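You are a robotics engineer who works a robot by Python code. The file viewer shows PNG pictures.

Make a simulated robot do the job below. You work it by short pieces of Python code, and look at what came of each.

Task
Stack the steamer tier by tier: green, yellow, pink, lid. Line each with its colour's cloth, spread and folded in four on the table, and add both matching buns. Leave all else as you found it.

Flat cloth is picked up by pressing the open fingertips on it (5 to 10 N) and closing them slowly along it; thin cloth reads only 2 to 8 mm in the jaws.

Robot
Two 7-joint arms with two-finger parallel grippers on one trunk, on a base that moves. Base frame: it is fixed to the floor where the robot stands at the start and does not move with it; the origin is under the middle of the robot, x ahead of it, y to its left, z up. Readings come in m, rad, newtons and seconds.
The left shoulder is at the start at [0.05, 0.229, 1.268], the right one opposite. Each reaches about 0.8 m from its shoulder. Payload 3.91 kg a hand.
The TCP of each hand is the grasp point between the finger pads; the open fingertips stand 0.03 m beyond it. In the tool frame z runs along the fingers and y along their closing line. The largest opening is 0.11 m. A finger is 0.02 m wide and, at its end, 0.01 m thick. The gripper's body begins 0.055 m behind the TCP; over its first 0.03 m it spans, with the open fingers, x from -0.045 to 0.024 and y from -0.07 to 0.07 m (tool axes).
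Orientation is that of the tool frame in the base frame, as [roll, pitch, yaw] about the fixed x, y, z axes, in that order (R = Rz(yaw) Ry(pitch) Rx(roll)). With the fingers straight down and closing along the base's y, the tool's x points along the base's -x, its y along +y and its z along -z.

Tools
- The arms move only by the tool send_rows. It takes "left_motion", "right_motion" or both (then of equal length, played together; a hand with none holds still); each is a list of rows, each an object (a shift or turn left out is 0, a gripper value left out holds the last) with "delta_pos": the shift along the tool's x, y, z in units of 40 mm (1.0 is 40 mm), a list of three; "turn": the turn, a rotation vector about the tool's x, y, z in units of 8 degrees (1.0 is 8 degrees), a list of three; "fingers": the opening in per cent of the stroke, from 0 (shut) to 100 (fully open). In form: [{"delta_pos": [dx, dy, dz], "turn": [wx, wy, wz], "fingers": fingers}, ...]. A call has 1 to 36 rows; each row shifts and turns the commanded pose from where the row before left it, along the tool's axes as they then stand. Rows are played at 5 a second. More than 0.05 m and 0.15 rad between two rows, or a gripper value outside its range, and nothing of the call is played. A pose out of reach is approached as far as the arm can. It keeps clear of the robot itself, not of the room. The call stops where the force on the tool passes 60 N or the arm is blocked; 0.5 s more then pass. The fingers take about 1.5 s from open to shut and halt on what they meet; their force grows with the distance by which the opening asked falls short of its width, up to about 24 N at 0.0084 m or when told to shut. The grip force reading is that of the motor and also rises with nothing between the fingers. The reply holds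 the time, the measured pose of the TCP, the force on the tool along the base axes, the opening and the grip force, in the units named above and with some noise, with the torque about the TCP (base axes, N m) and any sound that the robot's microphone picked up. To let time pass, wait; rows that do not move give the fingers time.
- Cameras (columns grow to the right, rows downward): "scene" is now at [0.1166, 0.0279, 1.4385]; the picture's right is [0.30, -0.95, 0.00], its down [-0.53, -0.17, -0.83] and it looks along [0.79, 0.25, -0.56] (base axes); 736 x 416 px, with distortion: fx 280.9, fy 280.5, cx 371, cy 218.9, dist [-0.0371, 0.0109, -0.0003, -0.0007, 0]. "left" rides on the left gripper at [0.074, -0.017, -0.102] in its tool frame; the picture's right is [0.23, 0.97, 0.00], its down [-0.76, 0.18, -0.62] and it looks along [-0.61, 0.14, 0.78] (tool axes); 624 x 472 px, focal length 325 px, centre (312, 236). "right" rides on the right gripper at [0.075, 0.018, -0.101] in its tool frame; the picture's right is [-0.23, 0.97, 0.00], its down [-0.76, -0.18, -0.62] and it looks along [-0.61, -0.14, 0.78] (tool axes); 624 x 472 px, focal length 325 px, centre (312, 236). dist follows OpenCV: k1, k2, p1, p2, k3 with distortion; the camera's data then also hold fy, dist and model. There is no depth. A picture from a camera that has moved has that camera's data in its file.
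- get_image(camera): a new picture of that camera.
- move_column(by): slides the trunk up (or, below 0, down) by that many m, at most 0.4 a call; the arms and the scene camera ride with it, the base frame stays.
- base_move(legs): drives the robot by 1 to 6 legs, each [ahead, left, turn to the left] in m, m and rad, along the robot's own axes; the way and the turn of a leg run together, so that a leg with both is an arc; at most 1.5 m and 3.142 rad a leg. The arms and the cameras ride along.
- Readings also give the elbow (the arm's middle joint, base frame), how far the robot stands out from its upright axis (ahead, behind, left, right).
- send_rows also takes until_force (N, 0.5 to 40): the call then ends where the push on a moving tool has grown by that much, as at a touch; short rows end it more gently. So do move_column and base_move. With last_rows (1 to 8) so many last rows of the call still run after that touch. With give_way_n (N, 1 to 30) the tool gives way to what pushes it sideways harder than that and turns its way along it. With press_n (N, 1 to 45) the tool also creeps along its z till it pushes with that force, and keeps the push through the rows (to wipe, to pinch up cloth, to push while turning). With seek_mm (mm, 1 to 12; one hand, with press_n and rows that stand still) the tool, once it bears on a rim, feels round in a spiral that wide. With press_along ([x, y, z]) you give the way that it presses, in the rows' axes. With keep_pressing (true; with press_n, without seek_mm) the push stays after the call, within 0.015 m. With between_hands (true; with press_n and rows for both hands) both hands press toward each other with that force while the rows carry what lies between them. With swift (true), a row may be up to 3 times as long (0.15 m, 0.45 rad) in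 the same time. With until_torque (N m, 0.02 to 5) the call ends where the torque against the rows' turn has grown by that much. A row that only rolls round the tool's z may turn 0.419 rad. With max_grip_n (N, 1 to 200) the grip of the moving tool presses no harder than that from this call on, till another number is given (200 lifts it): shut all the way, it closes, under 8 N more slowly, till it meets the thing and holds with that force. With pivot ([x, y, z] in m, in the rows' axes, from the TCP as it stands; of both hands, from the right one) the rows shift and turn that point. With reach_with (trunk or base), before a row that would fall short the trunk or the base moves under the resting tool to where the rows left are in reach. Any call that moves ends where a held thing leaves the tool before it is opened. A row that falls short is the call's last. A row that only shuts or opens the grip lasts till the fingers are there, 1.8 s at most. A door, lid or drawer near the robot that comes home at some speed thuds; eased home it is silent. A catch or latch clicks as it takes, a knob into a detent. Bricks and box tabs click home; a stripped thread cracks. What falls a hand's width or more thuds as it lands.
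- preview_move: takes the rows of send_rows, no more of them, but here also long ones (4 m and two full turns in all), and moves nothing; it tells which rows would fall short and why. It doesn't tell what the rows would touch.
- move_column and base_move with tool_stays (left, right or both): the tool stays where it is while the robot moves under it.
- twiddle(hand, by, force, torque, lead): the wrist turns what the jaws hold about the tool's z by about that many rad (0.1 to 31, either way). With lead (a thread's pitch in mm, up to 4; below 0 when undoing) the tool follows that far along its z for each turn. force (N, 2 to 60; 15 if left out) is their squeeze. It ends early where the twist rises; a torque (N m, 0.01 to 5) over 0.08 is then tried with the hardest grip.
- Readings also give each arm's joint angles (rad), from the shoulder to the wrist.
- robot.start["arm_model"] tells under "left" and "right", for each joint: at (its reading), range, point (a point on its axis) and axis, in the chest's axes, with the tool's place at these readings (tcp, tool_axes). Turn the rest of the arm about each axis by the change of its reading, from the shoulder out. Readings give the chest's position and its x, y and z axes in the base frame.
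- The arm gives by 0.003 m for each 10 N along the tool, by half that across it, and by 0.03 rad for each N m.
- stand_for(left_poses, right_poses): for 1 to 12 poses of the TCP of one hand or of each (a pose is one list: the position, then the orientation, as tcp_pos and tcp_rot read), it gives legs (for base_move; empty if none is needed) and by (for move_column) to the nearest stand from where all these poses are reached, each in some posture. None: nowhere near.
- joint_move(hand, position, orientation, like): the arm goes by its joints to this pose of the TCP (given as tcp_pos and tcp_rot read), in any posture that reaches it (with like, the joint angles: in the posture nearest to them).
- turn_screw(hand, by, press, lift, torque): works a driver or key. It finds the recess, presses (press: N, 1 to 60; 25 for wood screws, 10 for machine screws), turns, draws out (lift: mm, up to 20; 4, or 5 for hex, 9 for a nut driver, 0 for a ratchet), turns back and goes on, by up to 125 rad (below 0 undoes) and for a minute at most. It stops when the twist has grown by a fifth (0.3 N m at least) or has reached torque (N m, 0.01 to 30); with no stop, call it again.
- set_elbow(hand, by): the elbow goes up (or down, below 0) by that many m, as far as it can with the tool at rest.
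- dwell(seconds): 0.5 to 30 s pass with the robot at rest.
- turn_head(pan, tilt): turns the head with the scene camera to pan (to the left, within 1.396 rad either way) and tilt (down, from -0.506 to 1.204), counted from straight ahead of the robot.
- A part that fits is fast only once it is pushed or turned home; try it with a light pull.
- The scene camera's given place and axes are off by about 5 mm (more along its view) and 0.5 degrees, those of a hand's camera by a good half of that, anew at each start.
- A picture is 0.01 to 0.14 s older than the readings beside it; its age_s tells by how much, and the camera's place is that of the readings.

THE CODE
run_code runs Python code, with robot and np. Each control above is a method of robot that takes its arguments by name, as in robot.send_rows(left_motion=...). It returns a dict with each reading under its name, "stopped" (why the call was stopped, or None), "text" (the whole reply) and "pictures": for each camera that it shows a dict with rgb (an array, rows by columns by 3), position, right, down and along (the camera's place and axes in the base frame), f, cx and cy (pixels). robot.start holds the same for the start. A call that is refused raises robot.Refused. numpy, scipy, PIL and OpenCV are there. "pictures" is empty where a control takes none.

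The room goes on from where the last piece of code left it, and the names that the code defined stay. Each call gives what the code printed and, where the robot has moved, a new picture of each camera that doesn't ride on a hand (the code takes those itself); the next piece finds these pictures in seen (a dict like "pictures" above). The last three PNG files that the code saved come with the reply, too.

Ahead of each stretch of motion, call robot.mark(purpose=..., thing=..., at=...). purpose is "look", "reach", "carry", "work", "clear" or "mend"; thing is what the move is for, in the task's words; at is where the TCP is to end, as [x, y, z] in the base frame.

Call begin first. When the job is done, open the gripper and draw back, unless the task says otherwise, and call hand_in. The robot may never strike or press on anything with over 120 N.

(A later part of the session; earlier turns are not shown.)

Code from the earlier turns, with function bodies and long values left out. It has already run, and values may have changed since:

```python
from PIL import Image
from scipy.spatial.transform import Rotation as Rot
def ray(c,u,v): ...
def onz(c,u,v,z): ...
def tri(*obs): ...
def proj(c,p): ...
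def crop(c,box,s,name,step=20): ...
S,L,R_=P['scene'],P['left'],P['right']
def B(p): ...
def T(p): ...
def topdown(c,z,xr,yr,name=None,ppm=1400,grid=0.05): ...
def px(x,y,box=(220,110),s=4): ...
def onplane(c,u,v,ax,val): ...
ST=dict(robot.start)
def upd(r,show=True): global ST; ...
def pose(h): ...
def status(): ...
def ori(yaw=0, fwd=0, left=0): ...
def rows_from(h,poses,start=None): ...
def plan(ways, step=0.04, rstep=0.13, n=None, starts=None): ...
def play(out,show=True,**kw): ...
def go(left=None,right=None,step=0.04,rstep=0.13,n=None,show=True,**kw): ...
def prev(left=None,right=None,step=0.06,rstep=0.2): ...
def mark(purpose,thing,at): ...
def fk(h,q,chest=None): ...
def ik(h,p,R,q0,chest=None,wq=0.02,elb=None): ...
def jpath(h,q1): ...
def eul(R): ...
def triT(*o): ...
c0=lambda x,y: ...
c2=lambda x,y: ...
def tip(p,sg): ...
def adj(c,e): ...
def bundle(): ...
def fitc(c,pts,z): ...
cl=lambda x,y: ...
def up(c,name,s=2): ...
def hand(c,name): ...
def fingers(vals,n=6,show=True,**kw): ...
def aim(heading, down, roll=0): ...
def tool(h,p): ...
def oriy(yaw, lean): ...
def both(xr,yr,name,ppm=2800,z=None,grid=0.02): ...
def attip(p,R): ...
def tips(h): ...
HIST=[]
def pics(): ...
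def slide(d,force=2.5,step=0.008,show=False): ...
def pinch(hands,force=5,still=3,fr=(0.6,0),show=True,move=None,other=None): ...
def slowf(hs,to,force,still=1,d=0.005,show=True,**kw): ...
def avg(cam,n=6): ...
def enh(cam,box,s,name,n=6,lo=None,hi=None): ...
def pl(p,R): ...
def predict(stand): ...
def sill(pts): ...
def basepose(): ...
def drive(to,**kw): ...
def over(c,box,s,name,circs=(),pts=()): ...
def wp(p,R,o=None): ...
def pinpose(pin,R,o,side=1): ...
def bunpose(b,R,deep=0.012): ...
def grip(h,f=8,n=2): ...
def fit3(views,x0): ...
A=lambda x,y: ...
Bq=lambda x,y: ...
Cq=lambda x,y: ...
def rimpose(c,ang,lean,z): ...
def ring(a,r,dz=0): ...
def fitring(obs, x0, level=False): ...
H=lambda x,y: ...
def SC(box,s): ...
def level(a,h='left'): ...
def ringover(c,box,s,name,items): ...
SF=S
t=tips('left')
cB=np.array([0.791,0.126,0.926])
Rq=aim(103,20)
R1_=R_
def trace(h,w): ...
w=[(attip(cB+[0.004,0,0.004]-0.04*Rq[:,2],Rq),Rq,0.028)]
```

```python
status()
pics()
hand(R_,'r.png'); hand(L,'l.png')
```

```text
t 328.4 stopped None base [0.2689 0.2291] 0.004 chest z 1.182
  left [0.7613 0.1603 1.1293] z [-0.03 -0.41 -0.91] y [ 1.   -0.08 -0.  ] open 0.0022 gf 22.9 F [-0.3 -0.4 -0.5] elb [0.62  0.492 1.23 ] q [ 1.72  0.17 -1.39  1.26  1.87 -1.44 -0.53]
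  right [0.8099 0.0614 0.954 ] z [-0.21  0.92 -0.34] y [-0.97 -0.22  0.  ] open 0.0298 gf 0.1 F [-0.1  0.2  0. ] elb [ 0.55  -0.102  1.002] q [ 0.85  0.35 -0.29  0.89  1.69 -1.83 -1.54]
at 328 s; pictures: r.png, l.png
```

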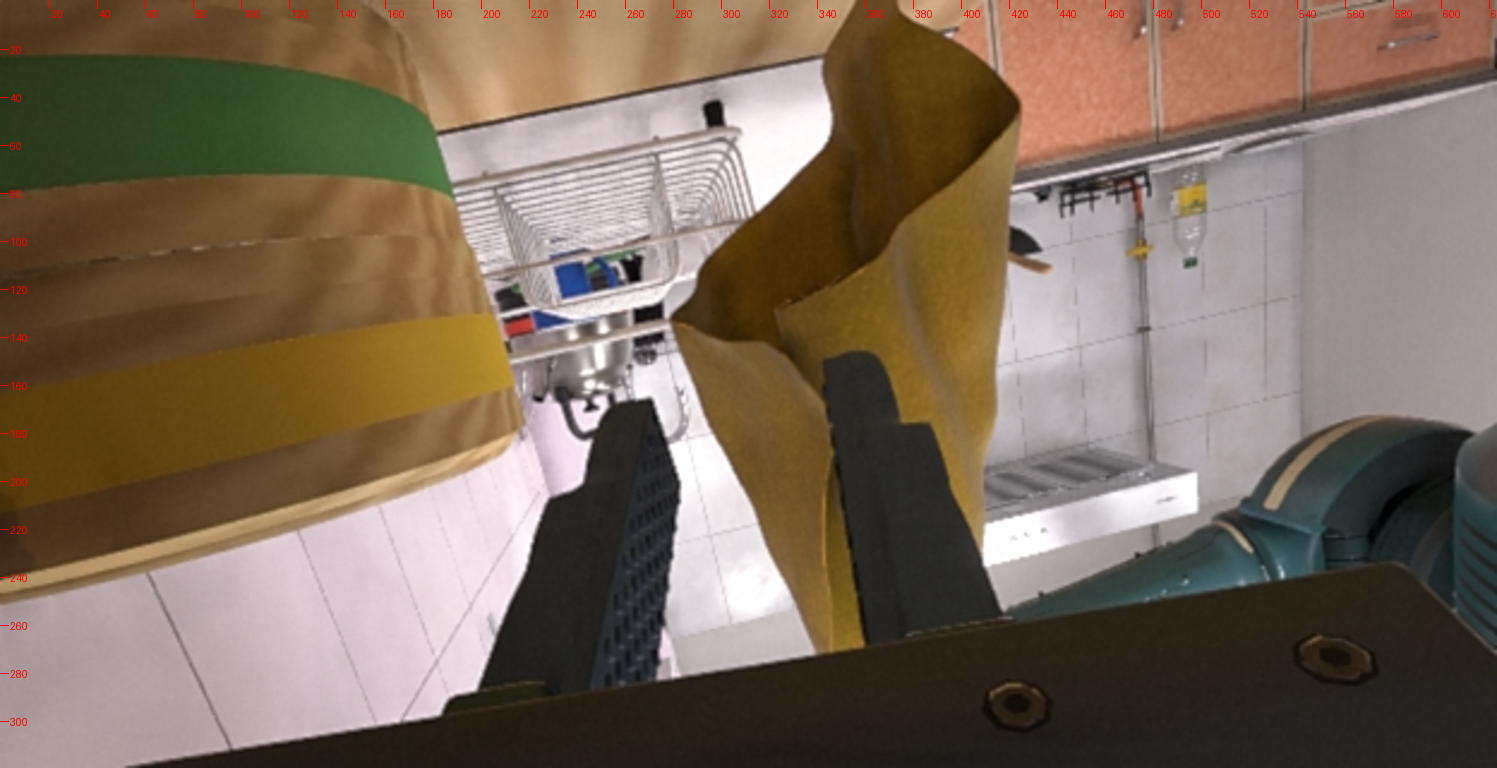

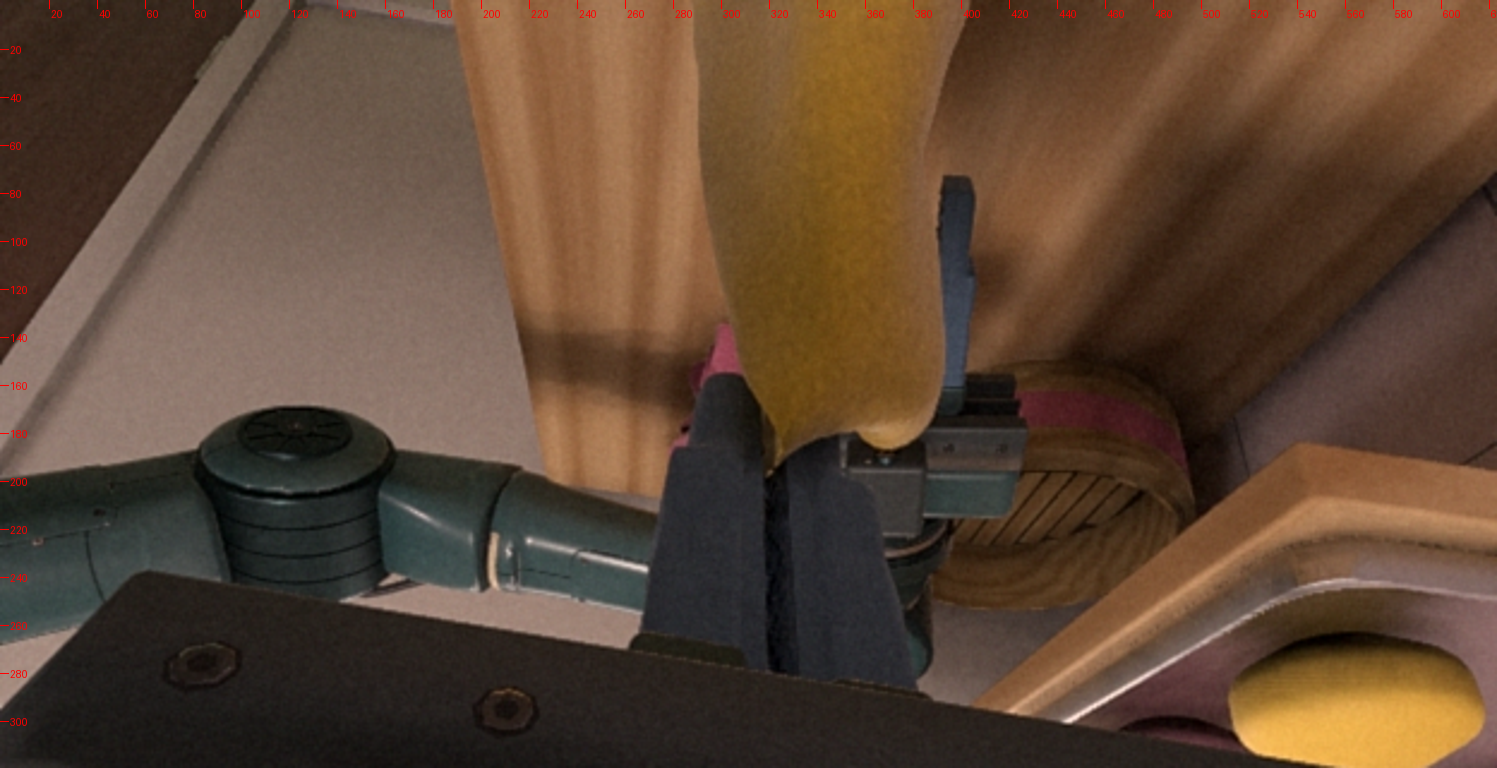

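```python
Image.fromarray(S['rgb']).resize((1472,832),Image.BICUBIC).save('s.png')
enh('right',(260,0,440,280),4,'r2.png')
print(proj(S,B([0.76,0.147,1.102])),proj(S,B([0.721,0.197,0.832])))
u,v=proj(S,B([0.76,0.16,0.97]))[0]
enh('scene',(int(u)-60,int(v)-70,int(u)+60,int(v)+70),7,'s2.png')
```

```text
[[407.8814 120.485 ]] [[374.9616 243.9871]]
at 328 s; pictures: s.png, r2.png, s2.png
```

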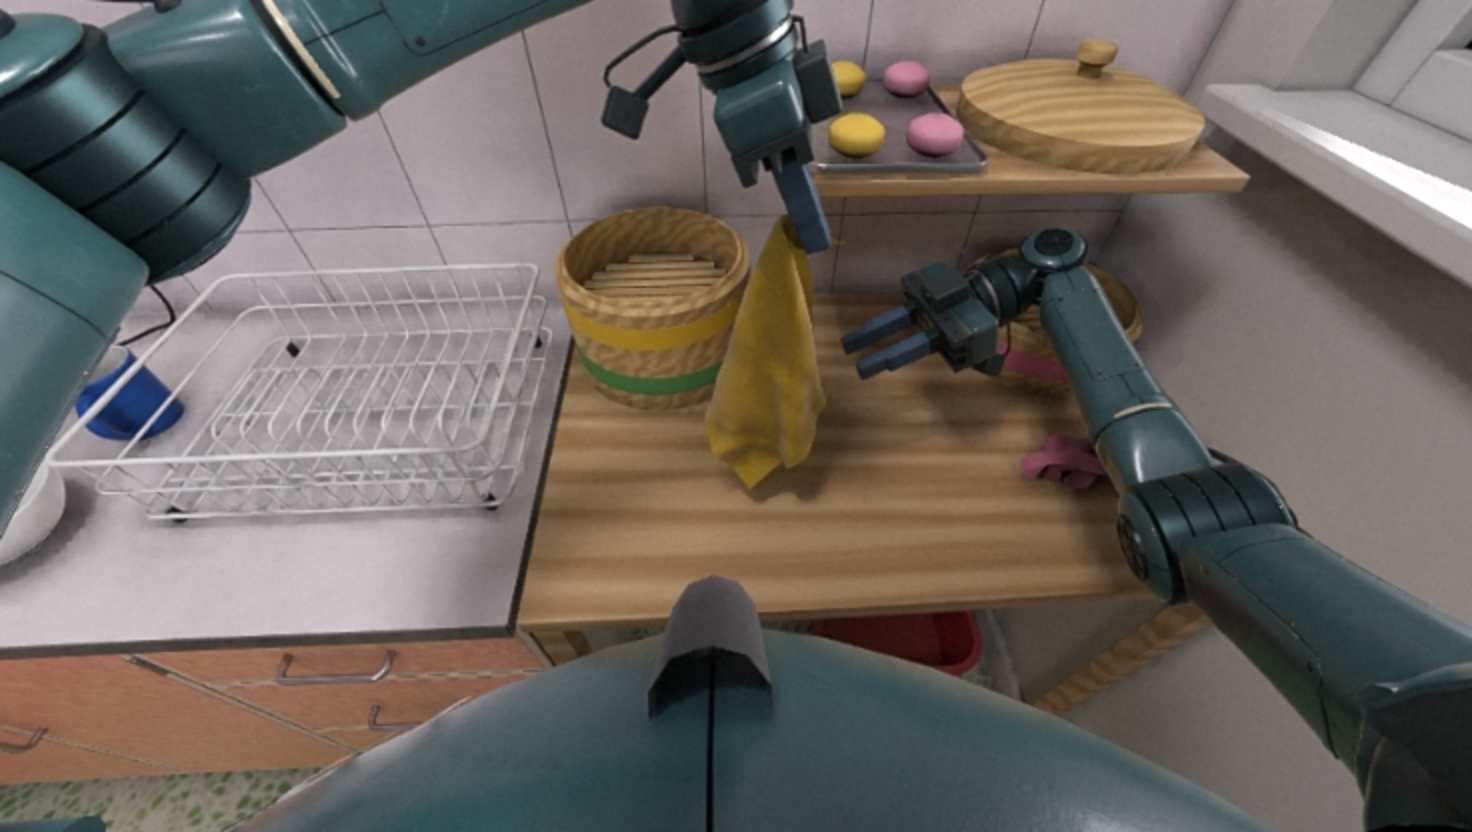

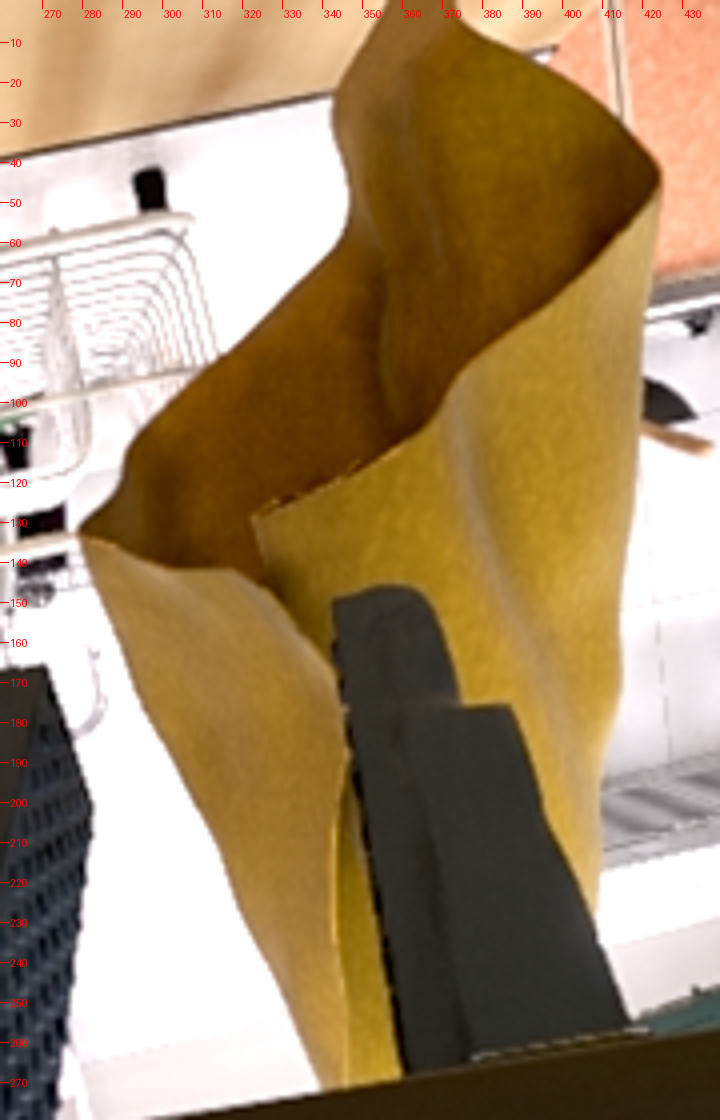

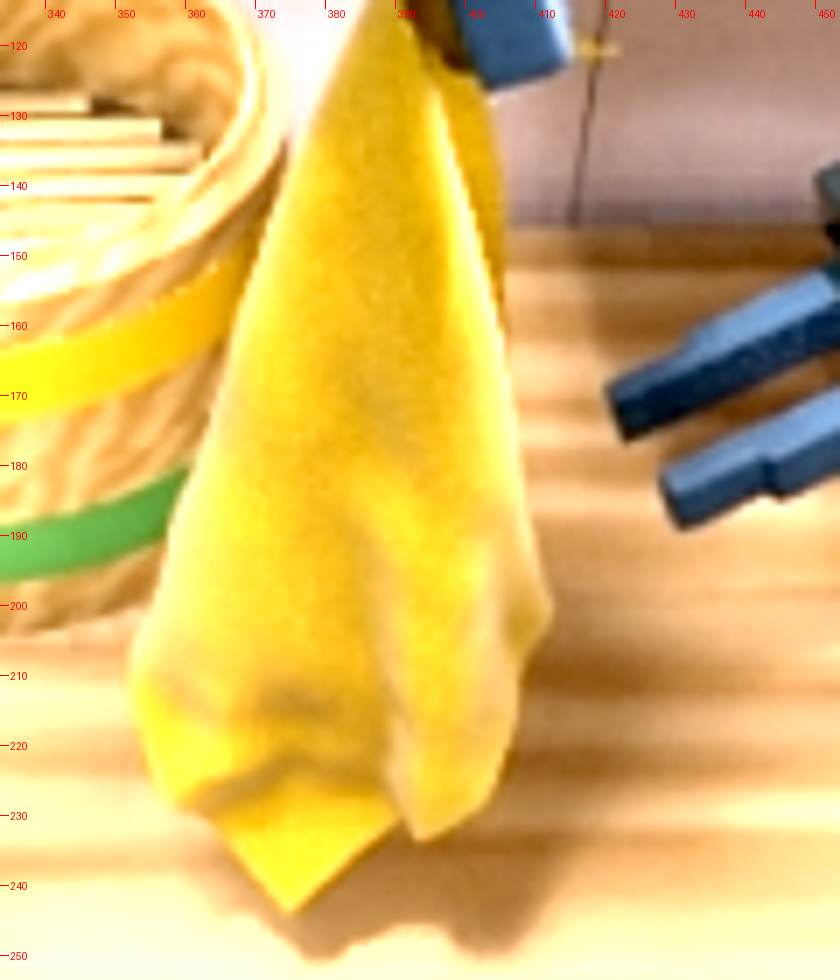

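```python
crop(R1_,(240,0,460,280),4,'r1.png',10)
print(T(R1_['position']),T(R_['position']),T(S['position']),T(SF['position']))
u,v=proj(SF,B([0.76,0.16,0.97]))[0];print(u,v)
crop(SF,(int(u)-80,int(v)-90,int(u)+80,int(v)+90),6,'sf.png',10)
Image.fromarray(L['rgb']).resize((1248,944),Image.BICUBIC).save('l.png')
```

```text
[ 0.7325 -0.1439  0.9807] [ 0.8186 -0.0606  0.9199] [0.3691 0.2238 1.3319] [0.4584 0.1021 1.3299]
281.10516586512796 235.06532803053827
at 328 s; pictures: r1.png, sf.png, l.png
```

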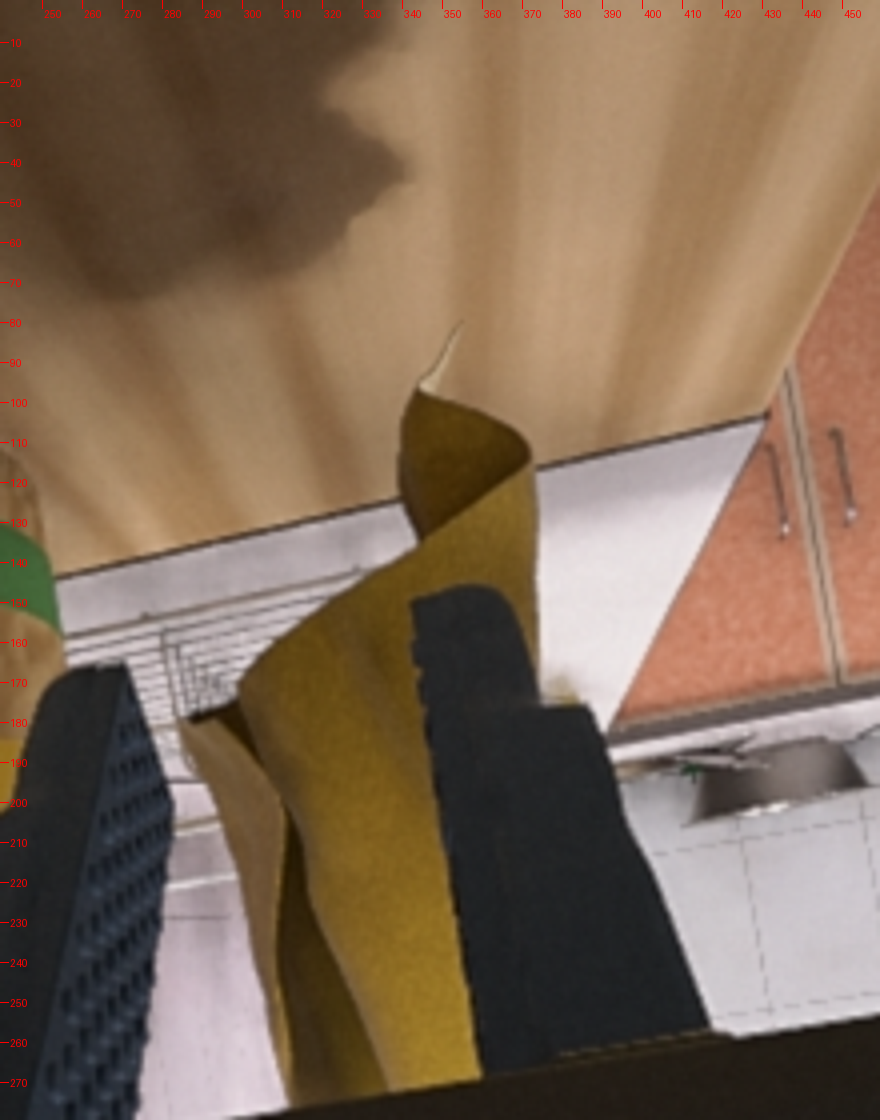

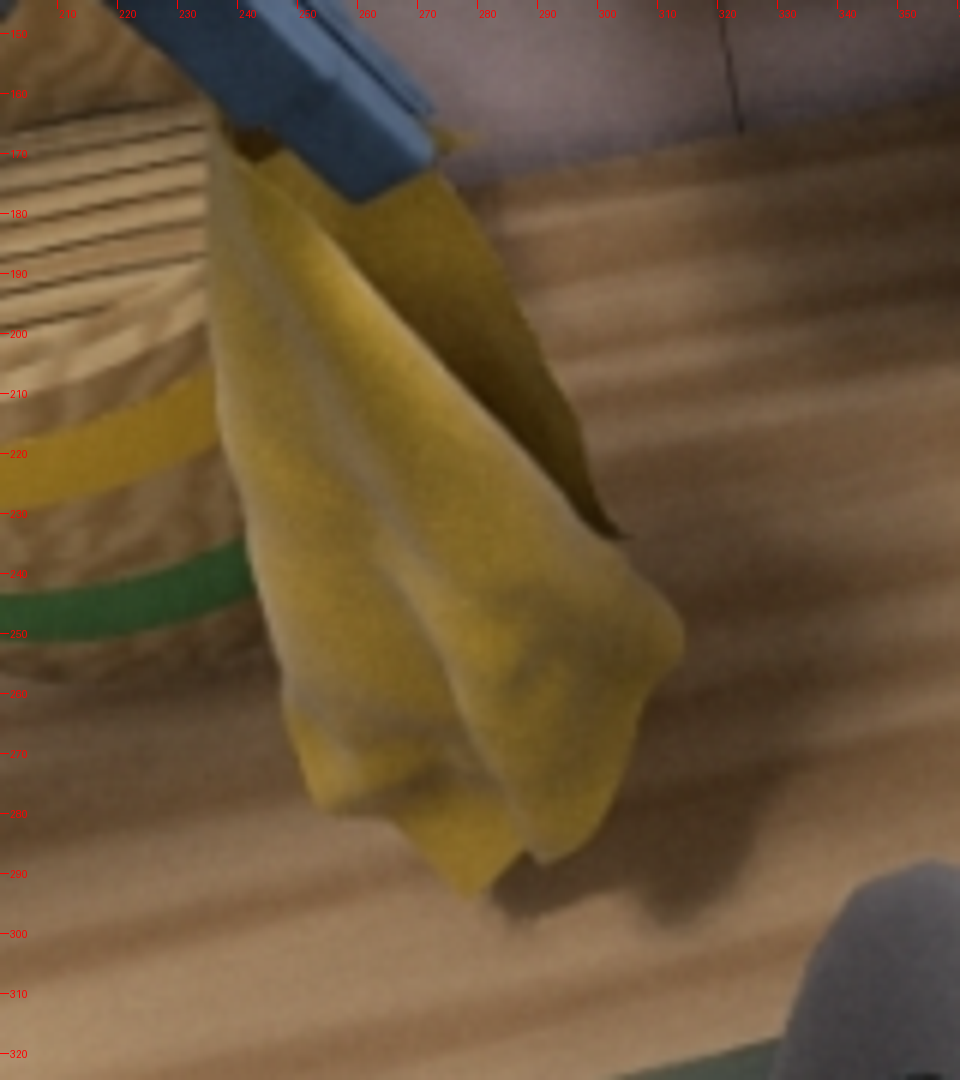

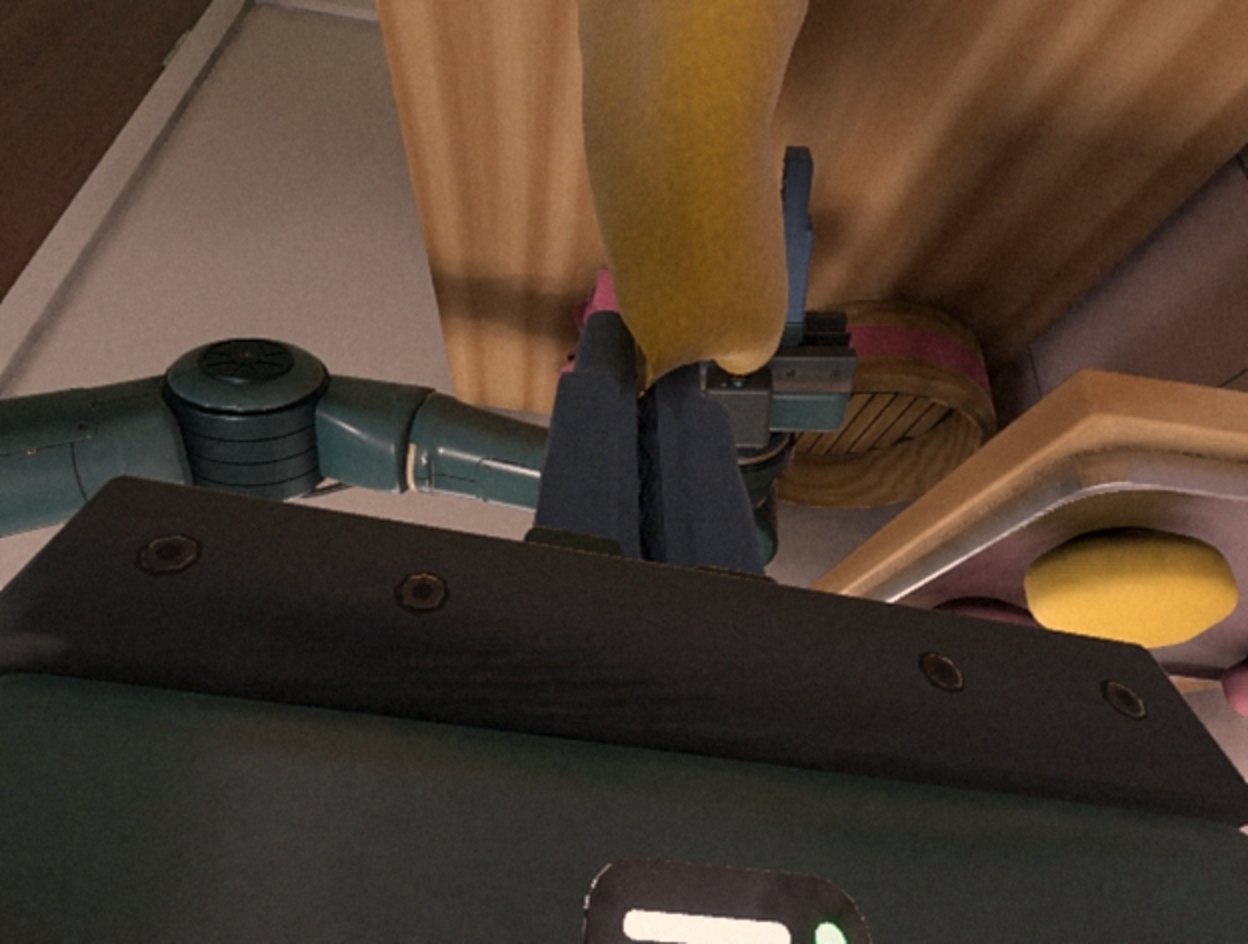

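```python
print('ridge',triT((R1_,300,168),(S,411,200),(SF,314,250)))
p,_=triT((R1_,300,168),(S,411,200),(SF,314,250));print(proj(R_,B(p)))
print('fold',triT((R1_,372,113),(R_,424,44),(S,393,233),(SF,291,288)))
print('C2',triT((R1_,355,80),(S,375,243.5),(SF,279,294)))
print('cB',triT((R1_,285,179),(R_,279,133),(SF,306,234)))
print('left',triT((R1_,339,112),(R_,343,27),(S,359,228),(SF,253,278)))
print('top',triT((S,421,121),(SF,282,168)))
def ray(c,u,v):
    d=np.array(c['along'])+np.array(c['right'])*(u-c['cx'])/c['f']+np.array(c['down'])*(v-c['cy'])/c['f'];d/=np.linalg.norm(d);return d
for uv in((322,128),(368,102),(290,112),(343,170),(345,58)):
    d=ray(R_,*uv)
    print(uv,[T(np.array(R_['position'])+d*t).round(3) for t in (0.18,0.21,0.24,0.27)])
```

```text
ridge (array([0.7686, 0.1185, 0.9167]), [0.0121, 0.0024, 0.012])
[[353.2878 112.515 ]]
fold (array([0.7086, 0.1636, 0.8832]), [0.005, 0.0056, 0.0019, 0.0055])
C2 (array([0.7243, 0.1972, 0.8335]), [0.0055, 0.0026, 0.008])
cB (array([0.7991, 0.127 , 0.9211]), [0.0089, 0.0103, 0.0076])
left (array([0.7466, 0.2298, 0.8554]), [0.0092, 0.0127, 0.0015, 0.0194])
top (array([0.7555, 0.1275, 1.1032]), [0.0001, 0.0001])
(322, 128) [array([0.787, 0.117, 0.921]), array([0.782, 0.146, 0.921]), array([0.776, 0.176, 0.921]), array([0.771, 0.205, 0.921])]
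(368, 102) [array([0.762, 0.11 , 0.913]), array([0.753, 0.139, 0.912]), array([0.744, 0.167, 0.911]), array([0.734, 0.196, 0.91 ])]
(290, 112) [array([0.801, 0.118, 0.91 ]), array([0.799, 0.148, 0.908]), array([0.796, 0.178, 0.906]), array([0.793, 0.208, 0.904])]
(343, 170) [array([0.781, 0.114, 0.944]), array([0.774, 0.143, 0.948]), array([0.768, 0.172, 0.952]), array([0.762, 0.201, 0.956])]
(345, 58) [array([0.77 , 0.11 , 0.892]), array([0.762, 0.139, 0.887]), array([0.754, 0.168, 0.882]), array([0.746, 0.196, 0.878])]
at 328 s; pictures: none, as the robot has not moved
```

```python
Rr=aim(99,10)
w=[wp([0.768,0.098,0.929],Rr,0.028)]
trace('right',w); prev(right=w)
mark('reach','yellow cloth',attip([0.763,0.135,0.925],Rr))
go(right=w,step=0.02)
pics(); hand(R_,'r.png')
```

```text
right sill 0.227 err 0.0 0.0 end q [ 0.61  0.35 -0.17  1.09  1.8  -1.76 -1.49] elbow [ 0.502 -0.105  0.954] wrist [ 0.802 -0.116  0.967]
every row is in reach
["right joints allow a turn about the tool's z of: [4.538, -1.396]", 'stops so far: 1']
t 329.7 stopped None base [0.2689 0.2291] 0.004 chest z 1.182
  left [0.7613 0.1603 1.1293] z [-0.03 -0.41 -0.91] y [ 1.   -0.08 -0.  ] open 0.0022 gf 22.1 F [-0.4 -0.4 -0.5] elb [0.62  0.492 1.23 ] q [ 1.72  0.17 -1.39  1.26  1.87 -1.44 -0.53]
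  right [0.7727 0.0681 0.9341] z [-0.15  0.97 -0.17] y [-0.99 -0.16  0.  ] open 0.0298 gf 0.1 F [ 0.4  0.1 -0.2] elb [ 0.501 -0.104  0.954] q [ 0.61  0.35 -0.17  1.09  1.8  -1.76 -1.5 ]
at 330 s; pictures: scene, r.png
```

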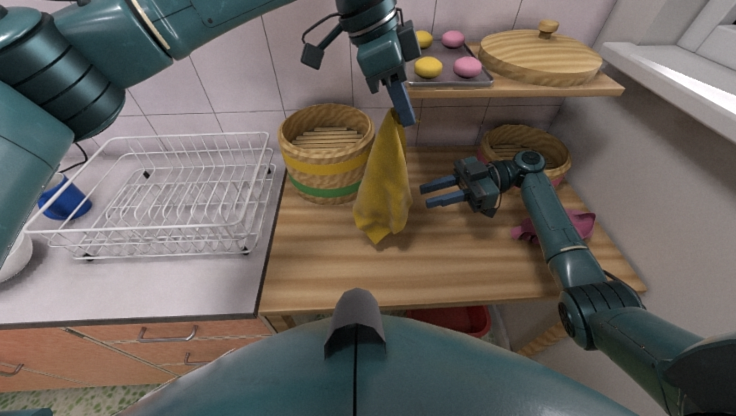

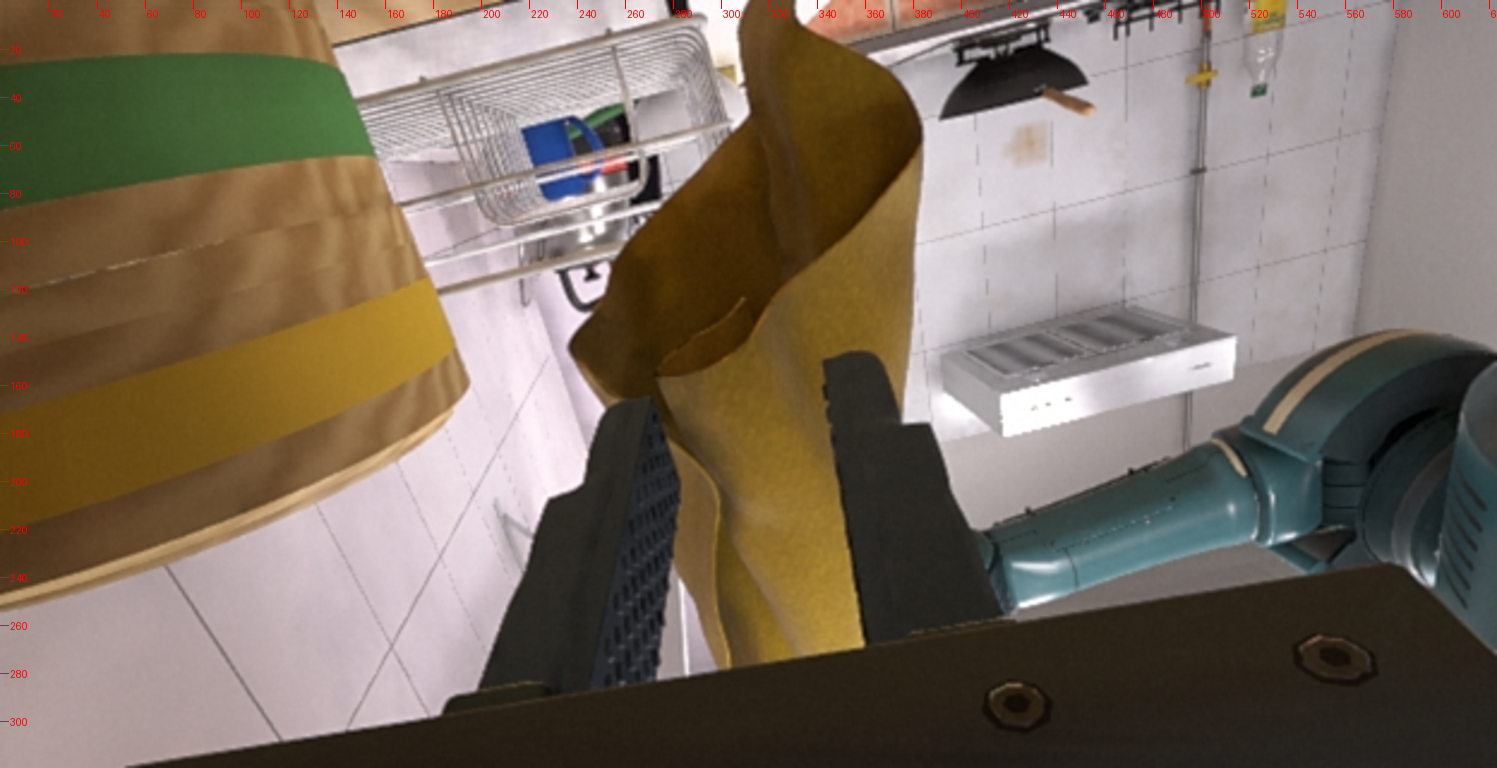

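```python
R2_=HIST[-1][2]
enh('right',(220,0,400,280),4,'r2.png')
for nm,a,b in (('bend',(322,128),(273,157)),('corner',(350,114),(309,124)),('cB',(279,133),(236,145)),('ridge',(368,102),(313,140)),('fold',(424,44),(383,55)),('far2',(290,112),(255,110))):
    print(nm,triT((R2_,*a),(R_,*b)))
print(tips('right'))
```

```text
Traceback (most recent call last):
  File "code143", line 4, in <module>
    print(nm,triT((R2_,*a),(R_,*b)))
             ~~~~^^^^^^^^^^^^^^^^^^
  File "code12", line 3, in triT
    p,e=tri(*o);return T(p),e
        ~~~^^^^
  File "code2", line 15, in tri
    for o,d in rs:
        ^^^
ValueError: too many values to unpack (expected 2)
at 330 s; pictures: r2.png
```

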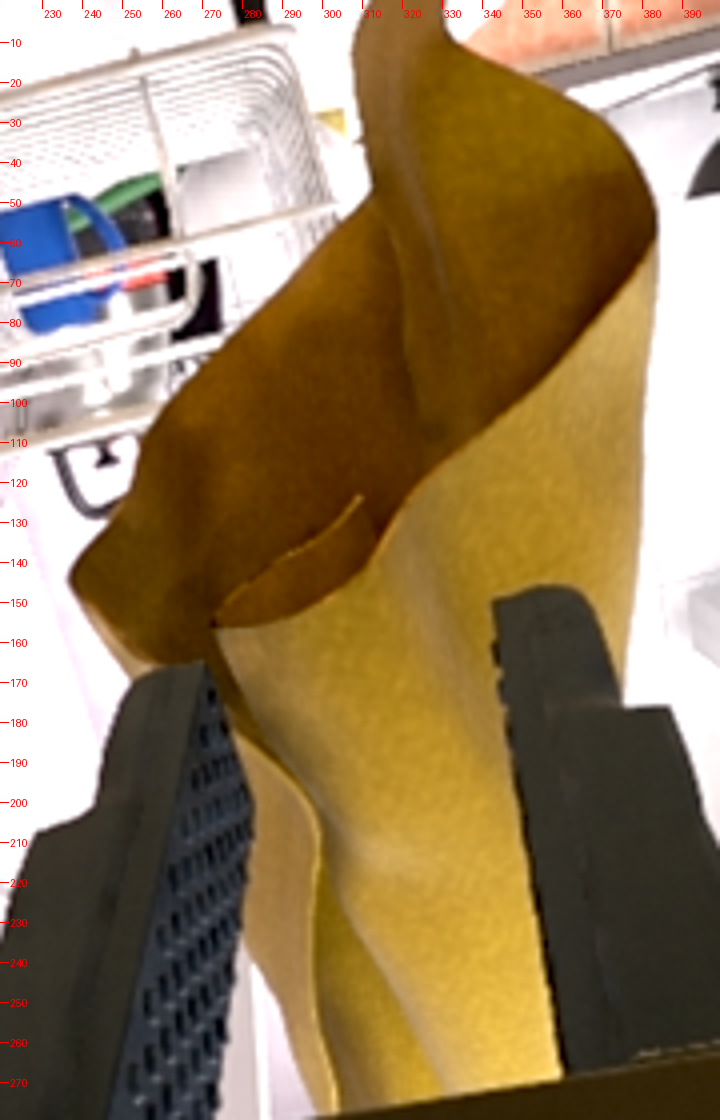

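```python
import cv2
def ray(c,u,v):
    x=(u-c['cx'])/c['f'];y=(v-c['cy'])/c.get('fy',c['f'])
    if 'dist' in c:
        K=np.array([[c['f'],0,c['cx']],[0,c.get('fy',c['f']),c['cy']],[0,0,1.]])
        x,y=cv2.undistortPoints(np.array([[[u,v]]],float),K,np.array(c['dist'],float))[0,0]
    d=np.array(c['along'])+np.array(c['right'])*x+np.array(c['down'])*y
    return np.array(c['position']),d/np.linalg.norm(d)
for nm,a,b in (('bend',(322,128),(273,157)),('corner',(350,114),(309,124)),('cB',(279,133),(236,145)),('ridge',(368,102),(313,140)),('fold',(424,44),(383,55)),('far2',(290,112),(255,110)),('farhem',(343,170),(298,200))):
    print(nm,triT((R2_,*a),(R_,*b)))
print(tips('right'))
```

```text
bend (array([0.7829, 0.1369, 0.9214]), [0.0007, 0.0007])
corner (array([0.7559, 0.1735, 0.9159]), [0.0003, 0.0003])
cB (array([0.8064, 0.179 , 0.9179]), [0.0, 0.0])
ridge (array([0.7603, 0.116 , 0.9136]), [0.0005, 0.0005])
fold (array([0.7107, 0.1483, 0.8867]), [0.0003, 0.0003])
far2 (array([0.7911, 0.2241, 0.9037]), [0.0004, 0.0004])
farhem (array([0.7758, 0.132 , 0.9476]), [0.0012, 0.0012])
[0.768  0.0973 0.9291]
at 330 s; pictures: none, as the robot has not moved
```

```python
for nm,c in (('R1',R1_),('R2',R2_),('R',R_),('SF',SF),('S',S)):
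    print(nm,proj(c,B([0.791,0.126,0.926])).round(1),proj(c,B([0.806,0.179,0.918])).round(1),proj(c,B([0.776,0.132,0.948])).round(1))
print(triT((R1_,285,179),(R2_,318,142)))
print(triT((R1_,285,179),(R2_,279,133)))
print(triT((R1_,285,179),(R_,236,145)))
print(triT((R1_,285,179),(SF,306,234)))
print(triT((R1_,310,200),(R2_,343,170),(R_,298,200)))
print(triT((R2_,318,142),(R_,272,178)))
print(triT((R2_,300,141),(R_,254,166)))
```

```text
R1 [[287.6 174.9]] [[284.7 178.2]] [[310.4 197.7]]
R2 [[314.1 139.9]] [[279.6 133. ]] [[344.5 171.7]]
R [[259.6 173.3]] [[236.6 145. ]] [[296.  199.6]]
SF [[304.3 232.3]] [[275.1 235.4]] [[299.8 231.9]]
S [[407.4 189.1]] [[381.5 187.8]] [[406.6 186.4]]
(array([0.7912, 0.1186, 0.9288]), [0.0018, 0.0018])
(array([0.8064, 0.1819, 0.9181]), [0.0002, 0.0002])
(array([0.8067, 0.1817, 0.9183]), [0.0002, 0.0002])
(array([0.7902, 0.1235, 0.9271]), [0.0038, 0.0038])
(array([0.776 , 0.1341, 0.9487]), [0.0013, 0.0016, 0.0012])
(array([0.7871, 0.1279, 0.9292]), [0.0022, 0.0022])
(array([0.7959, 0.1475, 0.9261]), [0.0009, 0.0009])
at 330 s; pictures: none, as the robot has not moved
```

```python
cF=np.array([0.788,0.127,0.929])
a=np.array([0.38,0.91,-0.14]);a/=np.linalg.norm(a)
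nn=np.array([0.84,-0.30,0.42]);nn-=a*(a@nn);nn/=np.linalg.norm(nn)
y=-nn;x=np.cross(y,a);Rr=np.c_[x,y,a];print(Rr.round(2))
sd=-x
tg=cF+0.009*sd+0.007*nn
w=[wp(tg-0.016*a,Rr,0.024)]
trace('right',w); prev(right=w)
mark('reach','yellow cloth',attip(tg+0.02*a,Rr))
go(right=w,step=0.02,rstep=0.1)
pics(); enh('right',(200,0,440,280),4,'r.png')
```

```text
[[ 0.35 -0.86  0.38]
 [-0.28  0.29  0.91]
 [-0.89 -0.42 -0.14]]
right sill 0.239 err 0.0 0.0 end q [ 0.25  0.29  0.    1.64  1.58 -1.23 -1.62] elbow [ 0.41  -0.089  0.898] wrist [ 0.701 -0.088  0.973]
every row is in reach
["right joints allow a turn about the tool's z of: [4.712, -1.222]", 'stops so far: 1']
t 332.3 stopped None base [0.2689 0.2291] 0.004 chest z 1.182
  left [0.7613 0.1603 1.1293] z [-0.03 -0.41 -0.91] y [ 1.   -0.08 -0.  ] open 0.0022 gf 22.6 F [-0.5 -0.4 -0.4] elb [0.62  0.492 1.23 ] q [ 1.72  0.17 -1.39  1.27  1.87 -1.44 -0.53]
  right [0.7731 0.0872 0.9457] z [ 0.39  0.91 -0.15] y [-0.86  0.29 -0.42] open 0.0238 gf 0.0 F [ 0.1 -0.2 -0.1] elb [ 0.409 -0.09   0.899] q [ 0.24  0.29 -0.01  1.65  1.58 -1.22 -1.61]
at 332 s; pictures: scene, r.png
```

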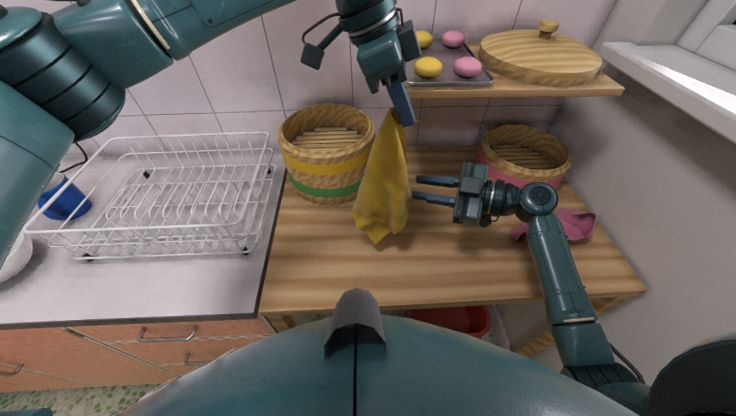

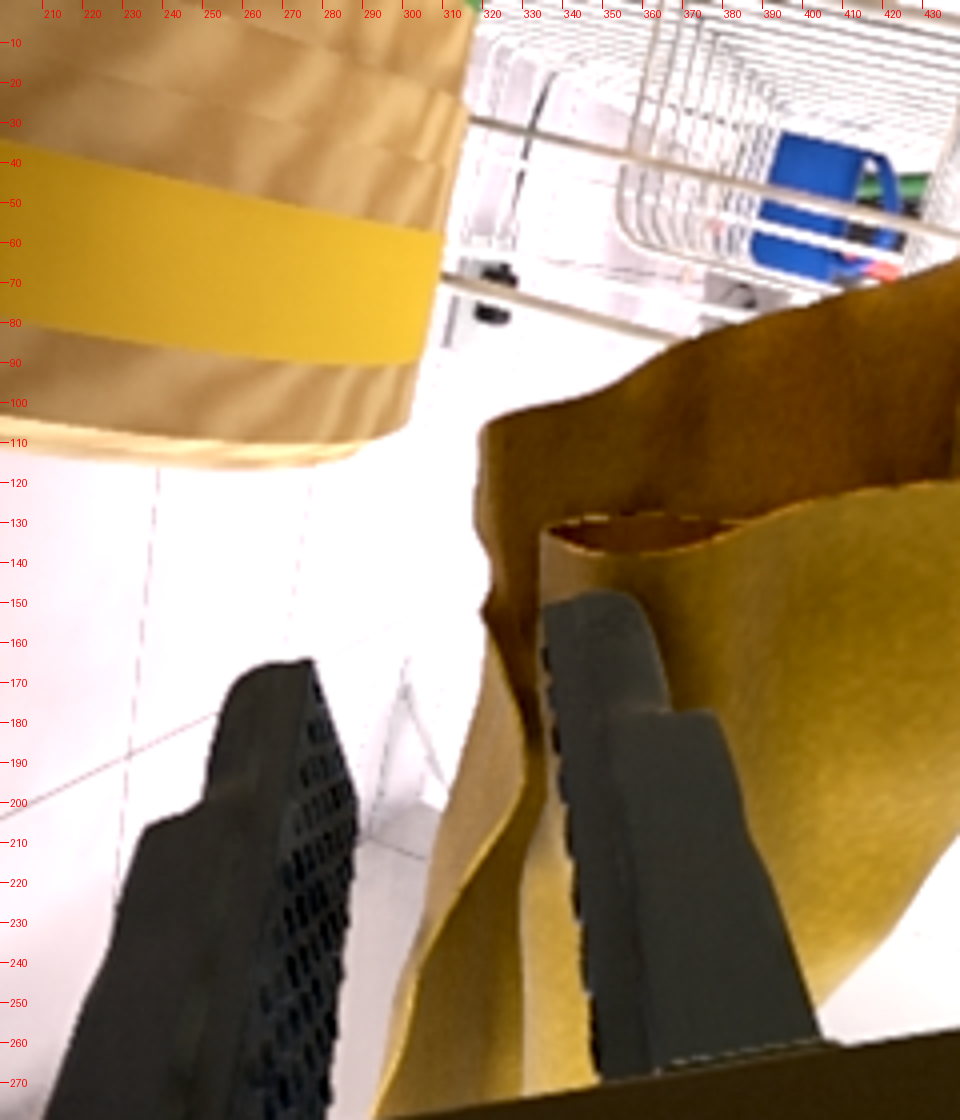

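```python
R3_=HIST[-1][2]
p,R=pose('right')
for nm,o in (('corner',((R2_,318,142),(R_,320,152))),('hem',((R2_,343,170),(R3_,298,200),(R_,330,195))),('bend',((R2_,322,128),(R3_,273,157),(R_,335,132))),('fold',((R2_,279,133),(R3_,236,145),(R_,319,107))),('mid',((R2_,300,141),(R3_,254,166),(R_,319,131)))):
    q,e=triT(*o);print(nm,q,e,'tool',(R.T@(q-p)).round(4))
print(proj(R_,B(p+R@[0.01,0.012,0.03])),proj(R_,B(p+R@[0.01,-0.012,0.03])),proj(R_,B(p+R@[-0.01,-0.012,0.03])))
```

```text
corner [0.7878 0.1311 0.9286] [0.001, 0.001] tool [0.0076 0.0076 0.0481]
hem [0.7762 0.1289 0.9472] [0.0014, 0.0013, 0.0008] tool [-0.0123  0.009   0.0389]
bend [0.7832 0.1358 0.9206] [0.0004, 0.0014, 0.0014] tool [0.0119 0.0163 0.0518]
fold [0.8066 0.1756 0.9172] [0.0007, 0.0007, 0.0011] tool [0.0115 0.0094 0.0976]
mid [0.796  0.1496 0.9256] [0.0003, 0.0016, 0.0015] tool [0.0078 0.0073 0.0686]
[[329.0358 160.2664]] [[276.4781 171.2828]] [[288.368  207.5818]]
at 332 s; pictures: none, as the robot has not moved
```

```python
p,R=pose('right')
go(right=[(p+R@[-0.001,-0.001,0.035],R,None)],step=0.012,show=False)
pics(); enh('right',(200,0,440,280),3,'r0.png')
upd(robot.send_rows(right_motion=[{'fingers':0}],max_grip_n=200))
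pics(); hand(R_,'r.png')
```

```text
["right joints allow a turn about the tool's z of: [4.538, -1.396]", 'stops so far: 1']
t 334.9 stopped None base [0.2689 0.2291] 0.004 chest z 1.182
  left [0.7613 0.1603 1.1293] z [-0.03 -0.41 -0.91] y [ 1.   -0.08 -0.  ] open 0.0022 gf 22.3 F [-0.5 -0.5 -0.5] elb [0.62  0.492 1.23 ] q [ 1.72  0.17 -1.39  1.26  1.87 -1.44 -0.53]
  right [0.7869 0.1189 0.942 ] z [ 0.39  0.91 -0.14] y [-0.85  0.29 -0.43] open 0.0018 gf 24.0 F [-0.  -0.2 -0.2] elb [ 0.422 -0.073  0.898] q [ 0.29  0.24 -0.07  1.61  1.53 -1.17 -1.62]
at 335 s; pictures: scene, r0.png, r.png
```

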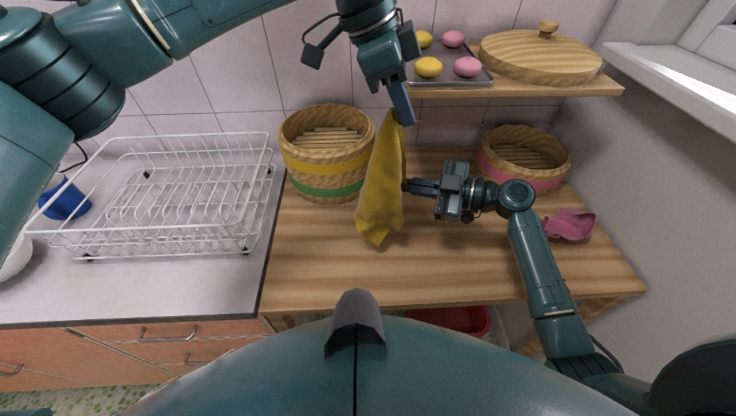

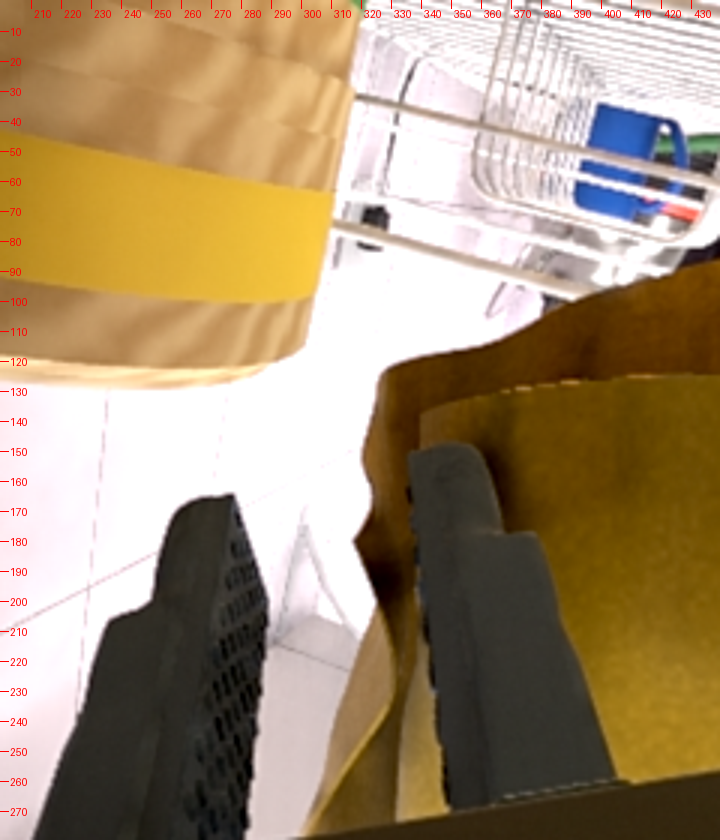

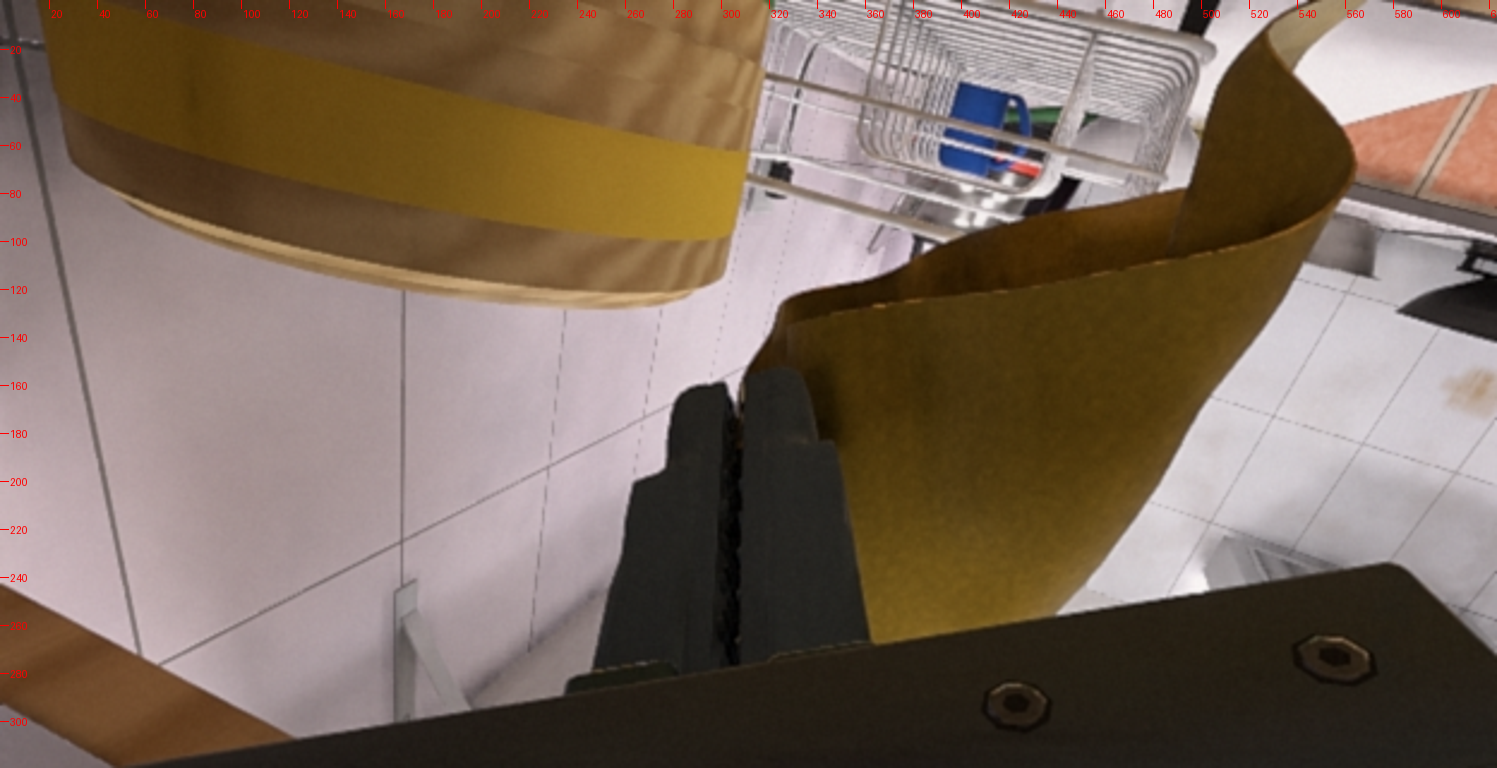

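```python
print([l for l in ST['text'].split('\n') if 'allow' in l])
RL=oriy(-165,-10); RR=oriy(90,45)
print(RL.round(2),RR.round(2))
wl=[wp([0.755,0.175,1.09],oriy(-130,8)),wp([0.75,0.20,1.075],RL)]
wr=[wp([0.785,0.075,0.985],aim(82,25)),wp([0.755,0.045,1.06],RR)]
trace('right',wr);trace('left',wl);prev(left=wl,right=wr)
```

```text
["right joints allow a turn about the tool's z of: [4.538, -1.396]"]
[[ 0.95  0.26  0.17]
 [ 0.25 -0.97  0.04]
 [ 0.17  0.   -0.98]] [[-0.   -1.    0.  ]
 [-0.71  0.    0.71]
 [-0.71  0.   -0.71]]
right sill 0.167 err 0.0 0.0 end q [ 0.86  0.59 -0.25  1.61  1.59 -1.88 -0.84] elbow [ 0.528 -0.169  1.027] wrist [ 0.755 -0.111  1.216]
left sill 0.545 err 0.0 0.0 end q [ 1.81  0.11 -1.54  1.41  1.63 -1.67 -1.59] elbow [0.617 0.473 1.258] wrist [0.713 0.19  1.292]
every row is in reach
at 336 s; pictures: scene
```

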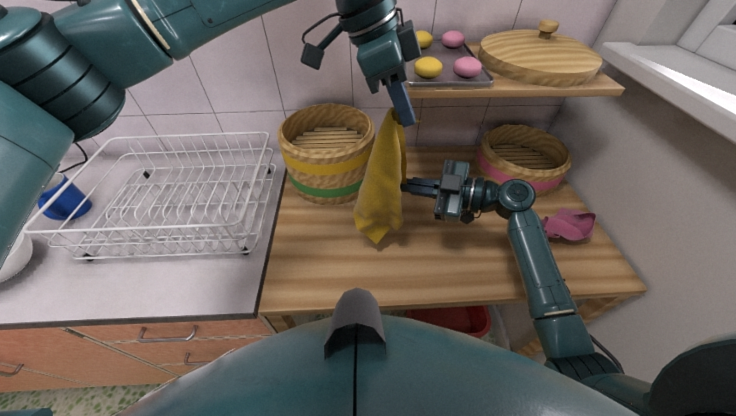

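```python
mark('work','yellow cloth',wr[-1][0])
go(left=wl,right=wr,step=0.025,rstep=0.11)
pics(); hand(R_,'r.png'); hand(L,'l.png')
u,v=proj(S,B([0.76,0.12,0.97]))[0]
crop(S,(int(u)-100,int(v)-90,int(u)+100,int(v)+90),5,'s2.png',10)
```

```text
["left joints allow a turn about the tool's z of: [1.396, -4.538]", "right joints allow a turn about the tool's z of: [3.84, -2.094]", 'stops so far: 1']
t 339.3 stopped None base [0.2689 0.2291] 0.004 chest z 1.1822
  left [0.7452 0.1979 1.1045] z [ 0.17  0.05 -0.98] y [ 0.26 -0.97  0.  ] open 0.0022 gf 22.4 F [-0.2 -0.4 -0.2] elb [0.618 0.472 1.255] q [ 1.8   0.11 -1.52  1.41  1.61 -1.68 -1.59]
  right [0.7554 0.023  1.0811] z [ 0.    0.71 -0.7 ] y [-1.  0.  0.] open 0.0018 gf 24.3 F [ 0.1 -0.5 -0.2] elb [ 0.52  -0.194  1.047] q [ 0.9   0.7  -0.39  1.61  1.7  -1.76 -0.85]
at 340 s; pictures: scene, r.png, l.png, s2.png
```

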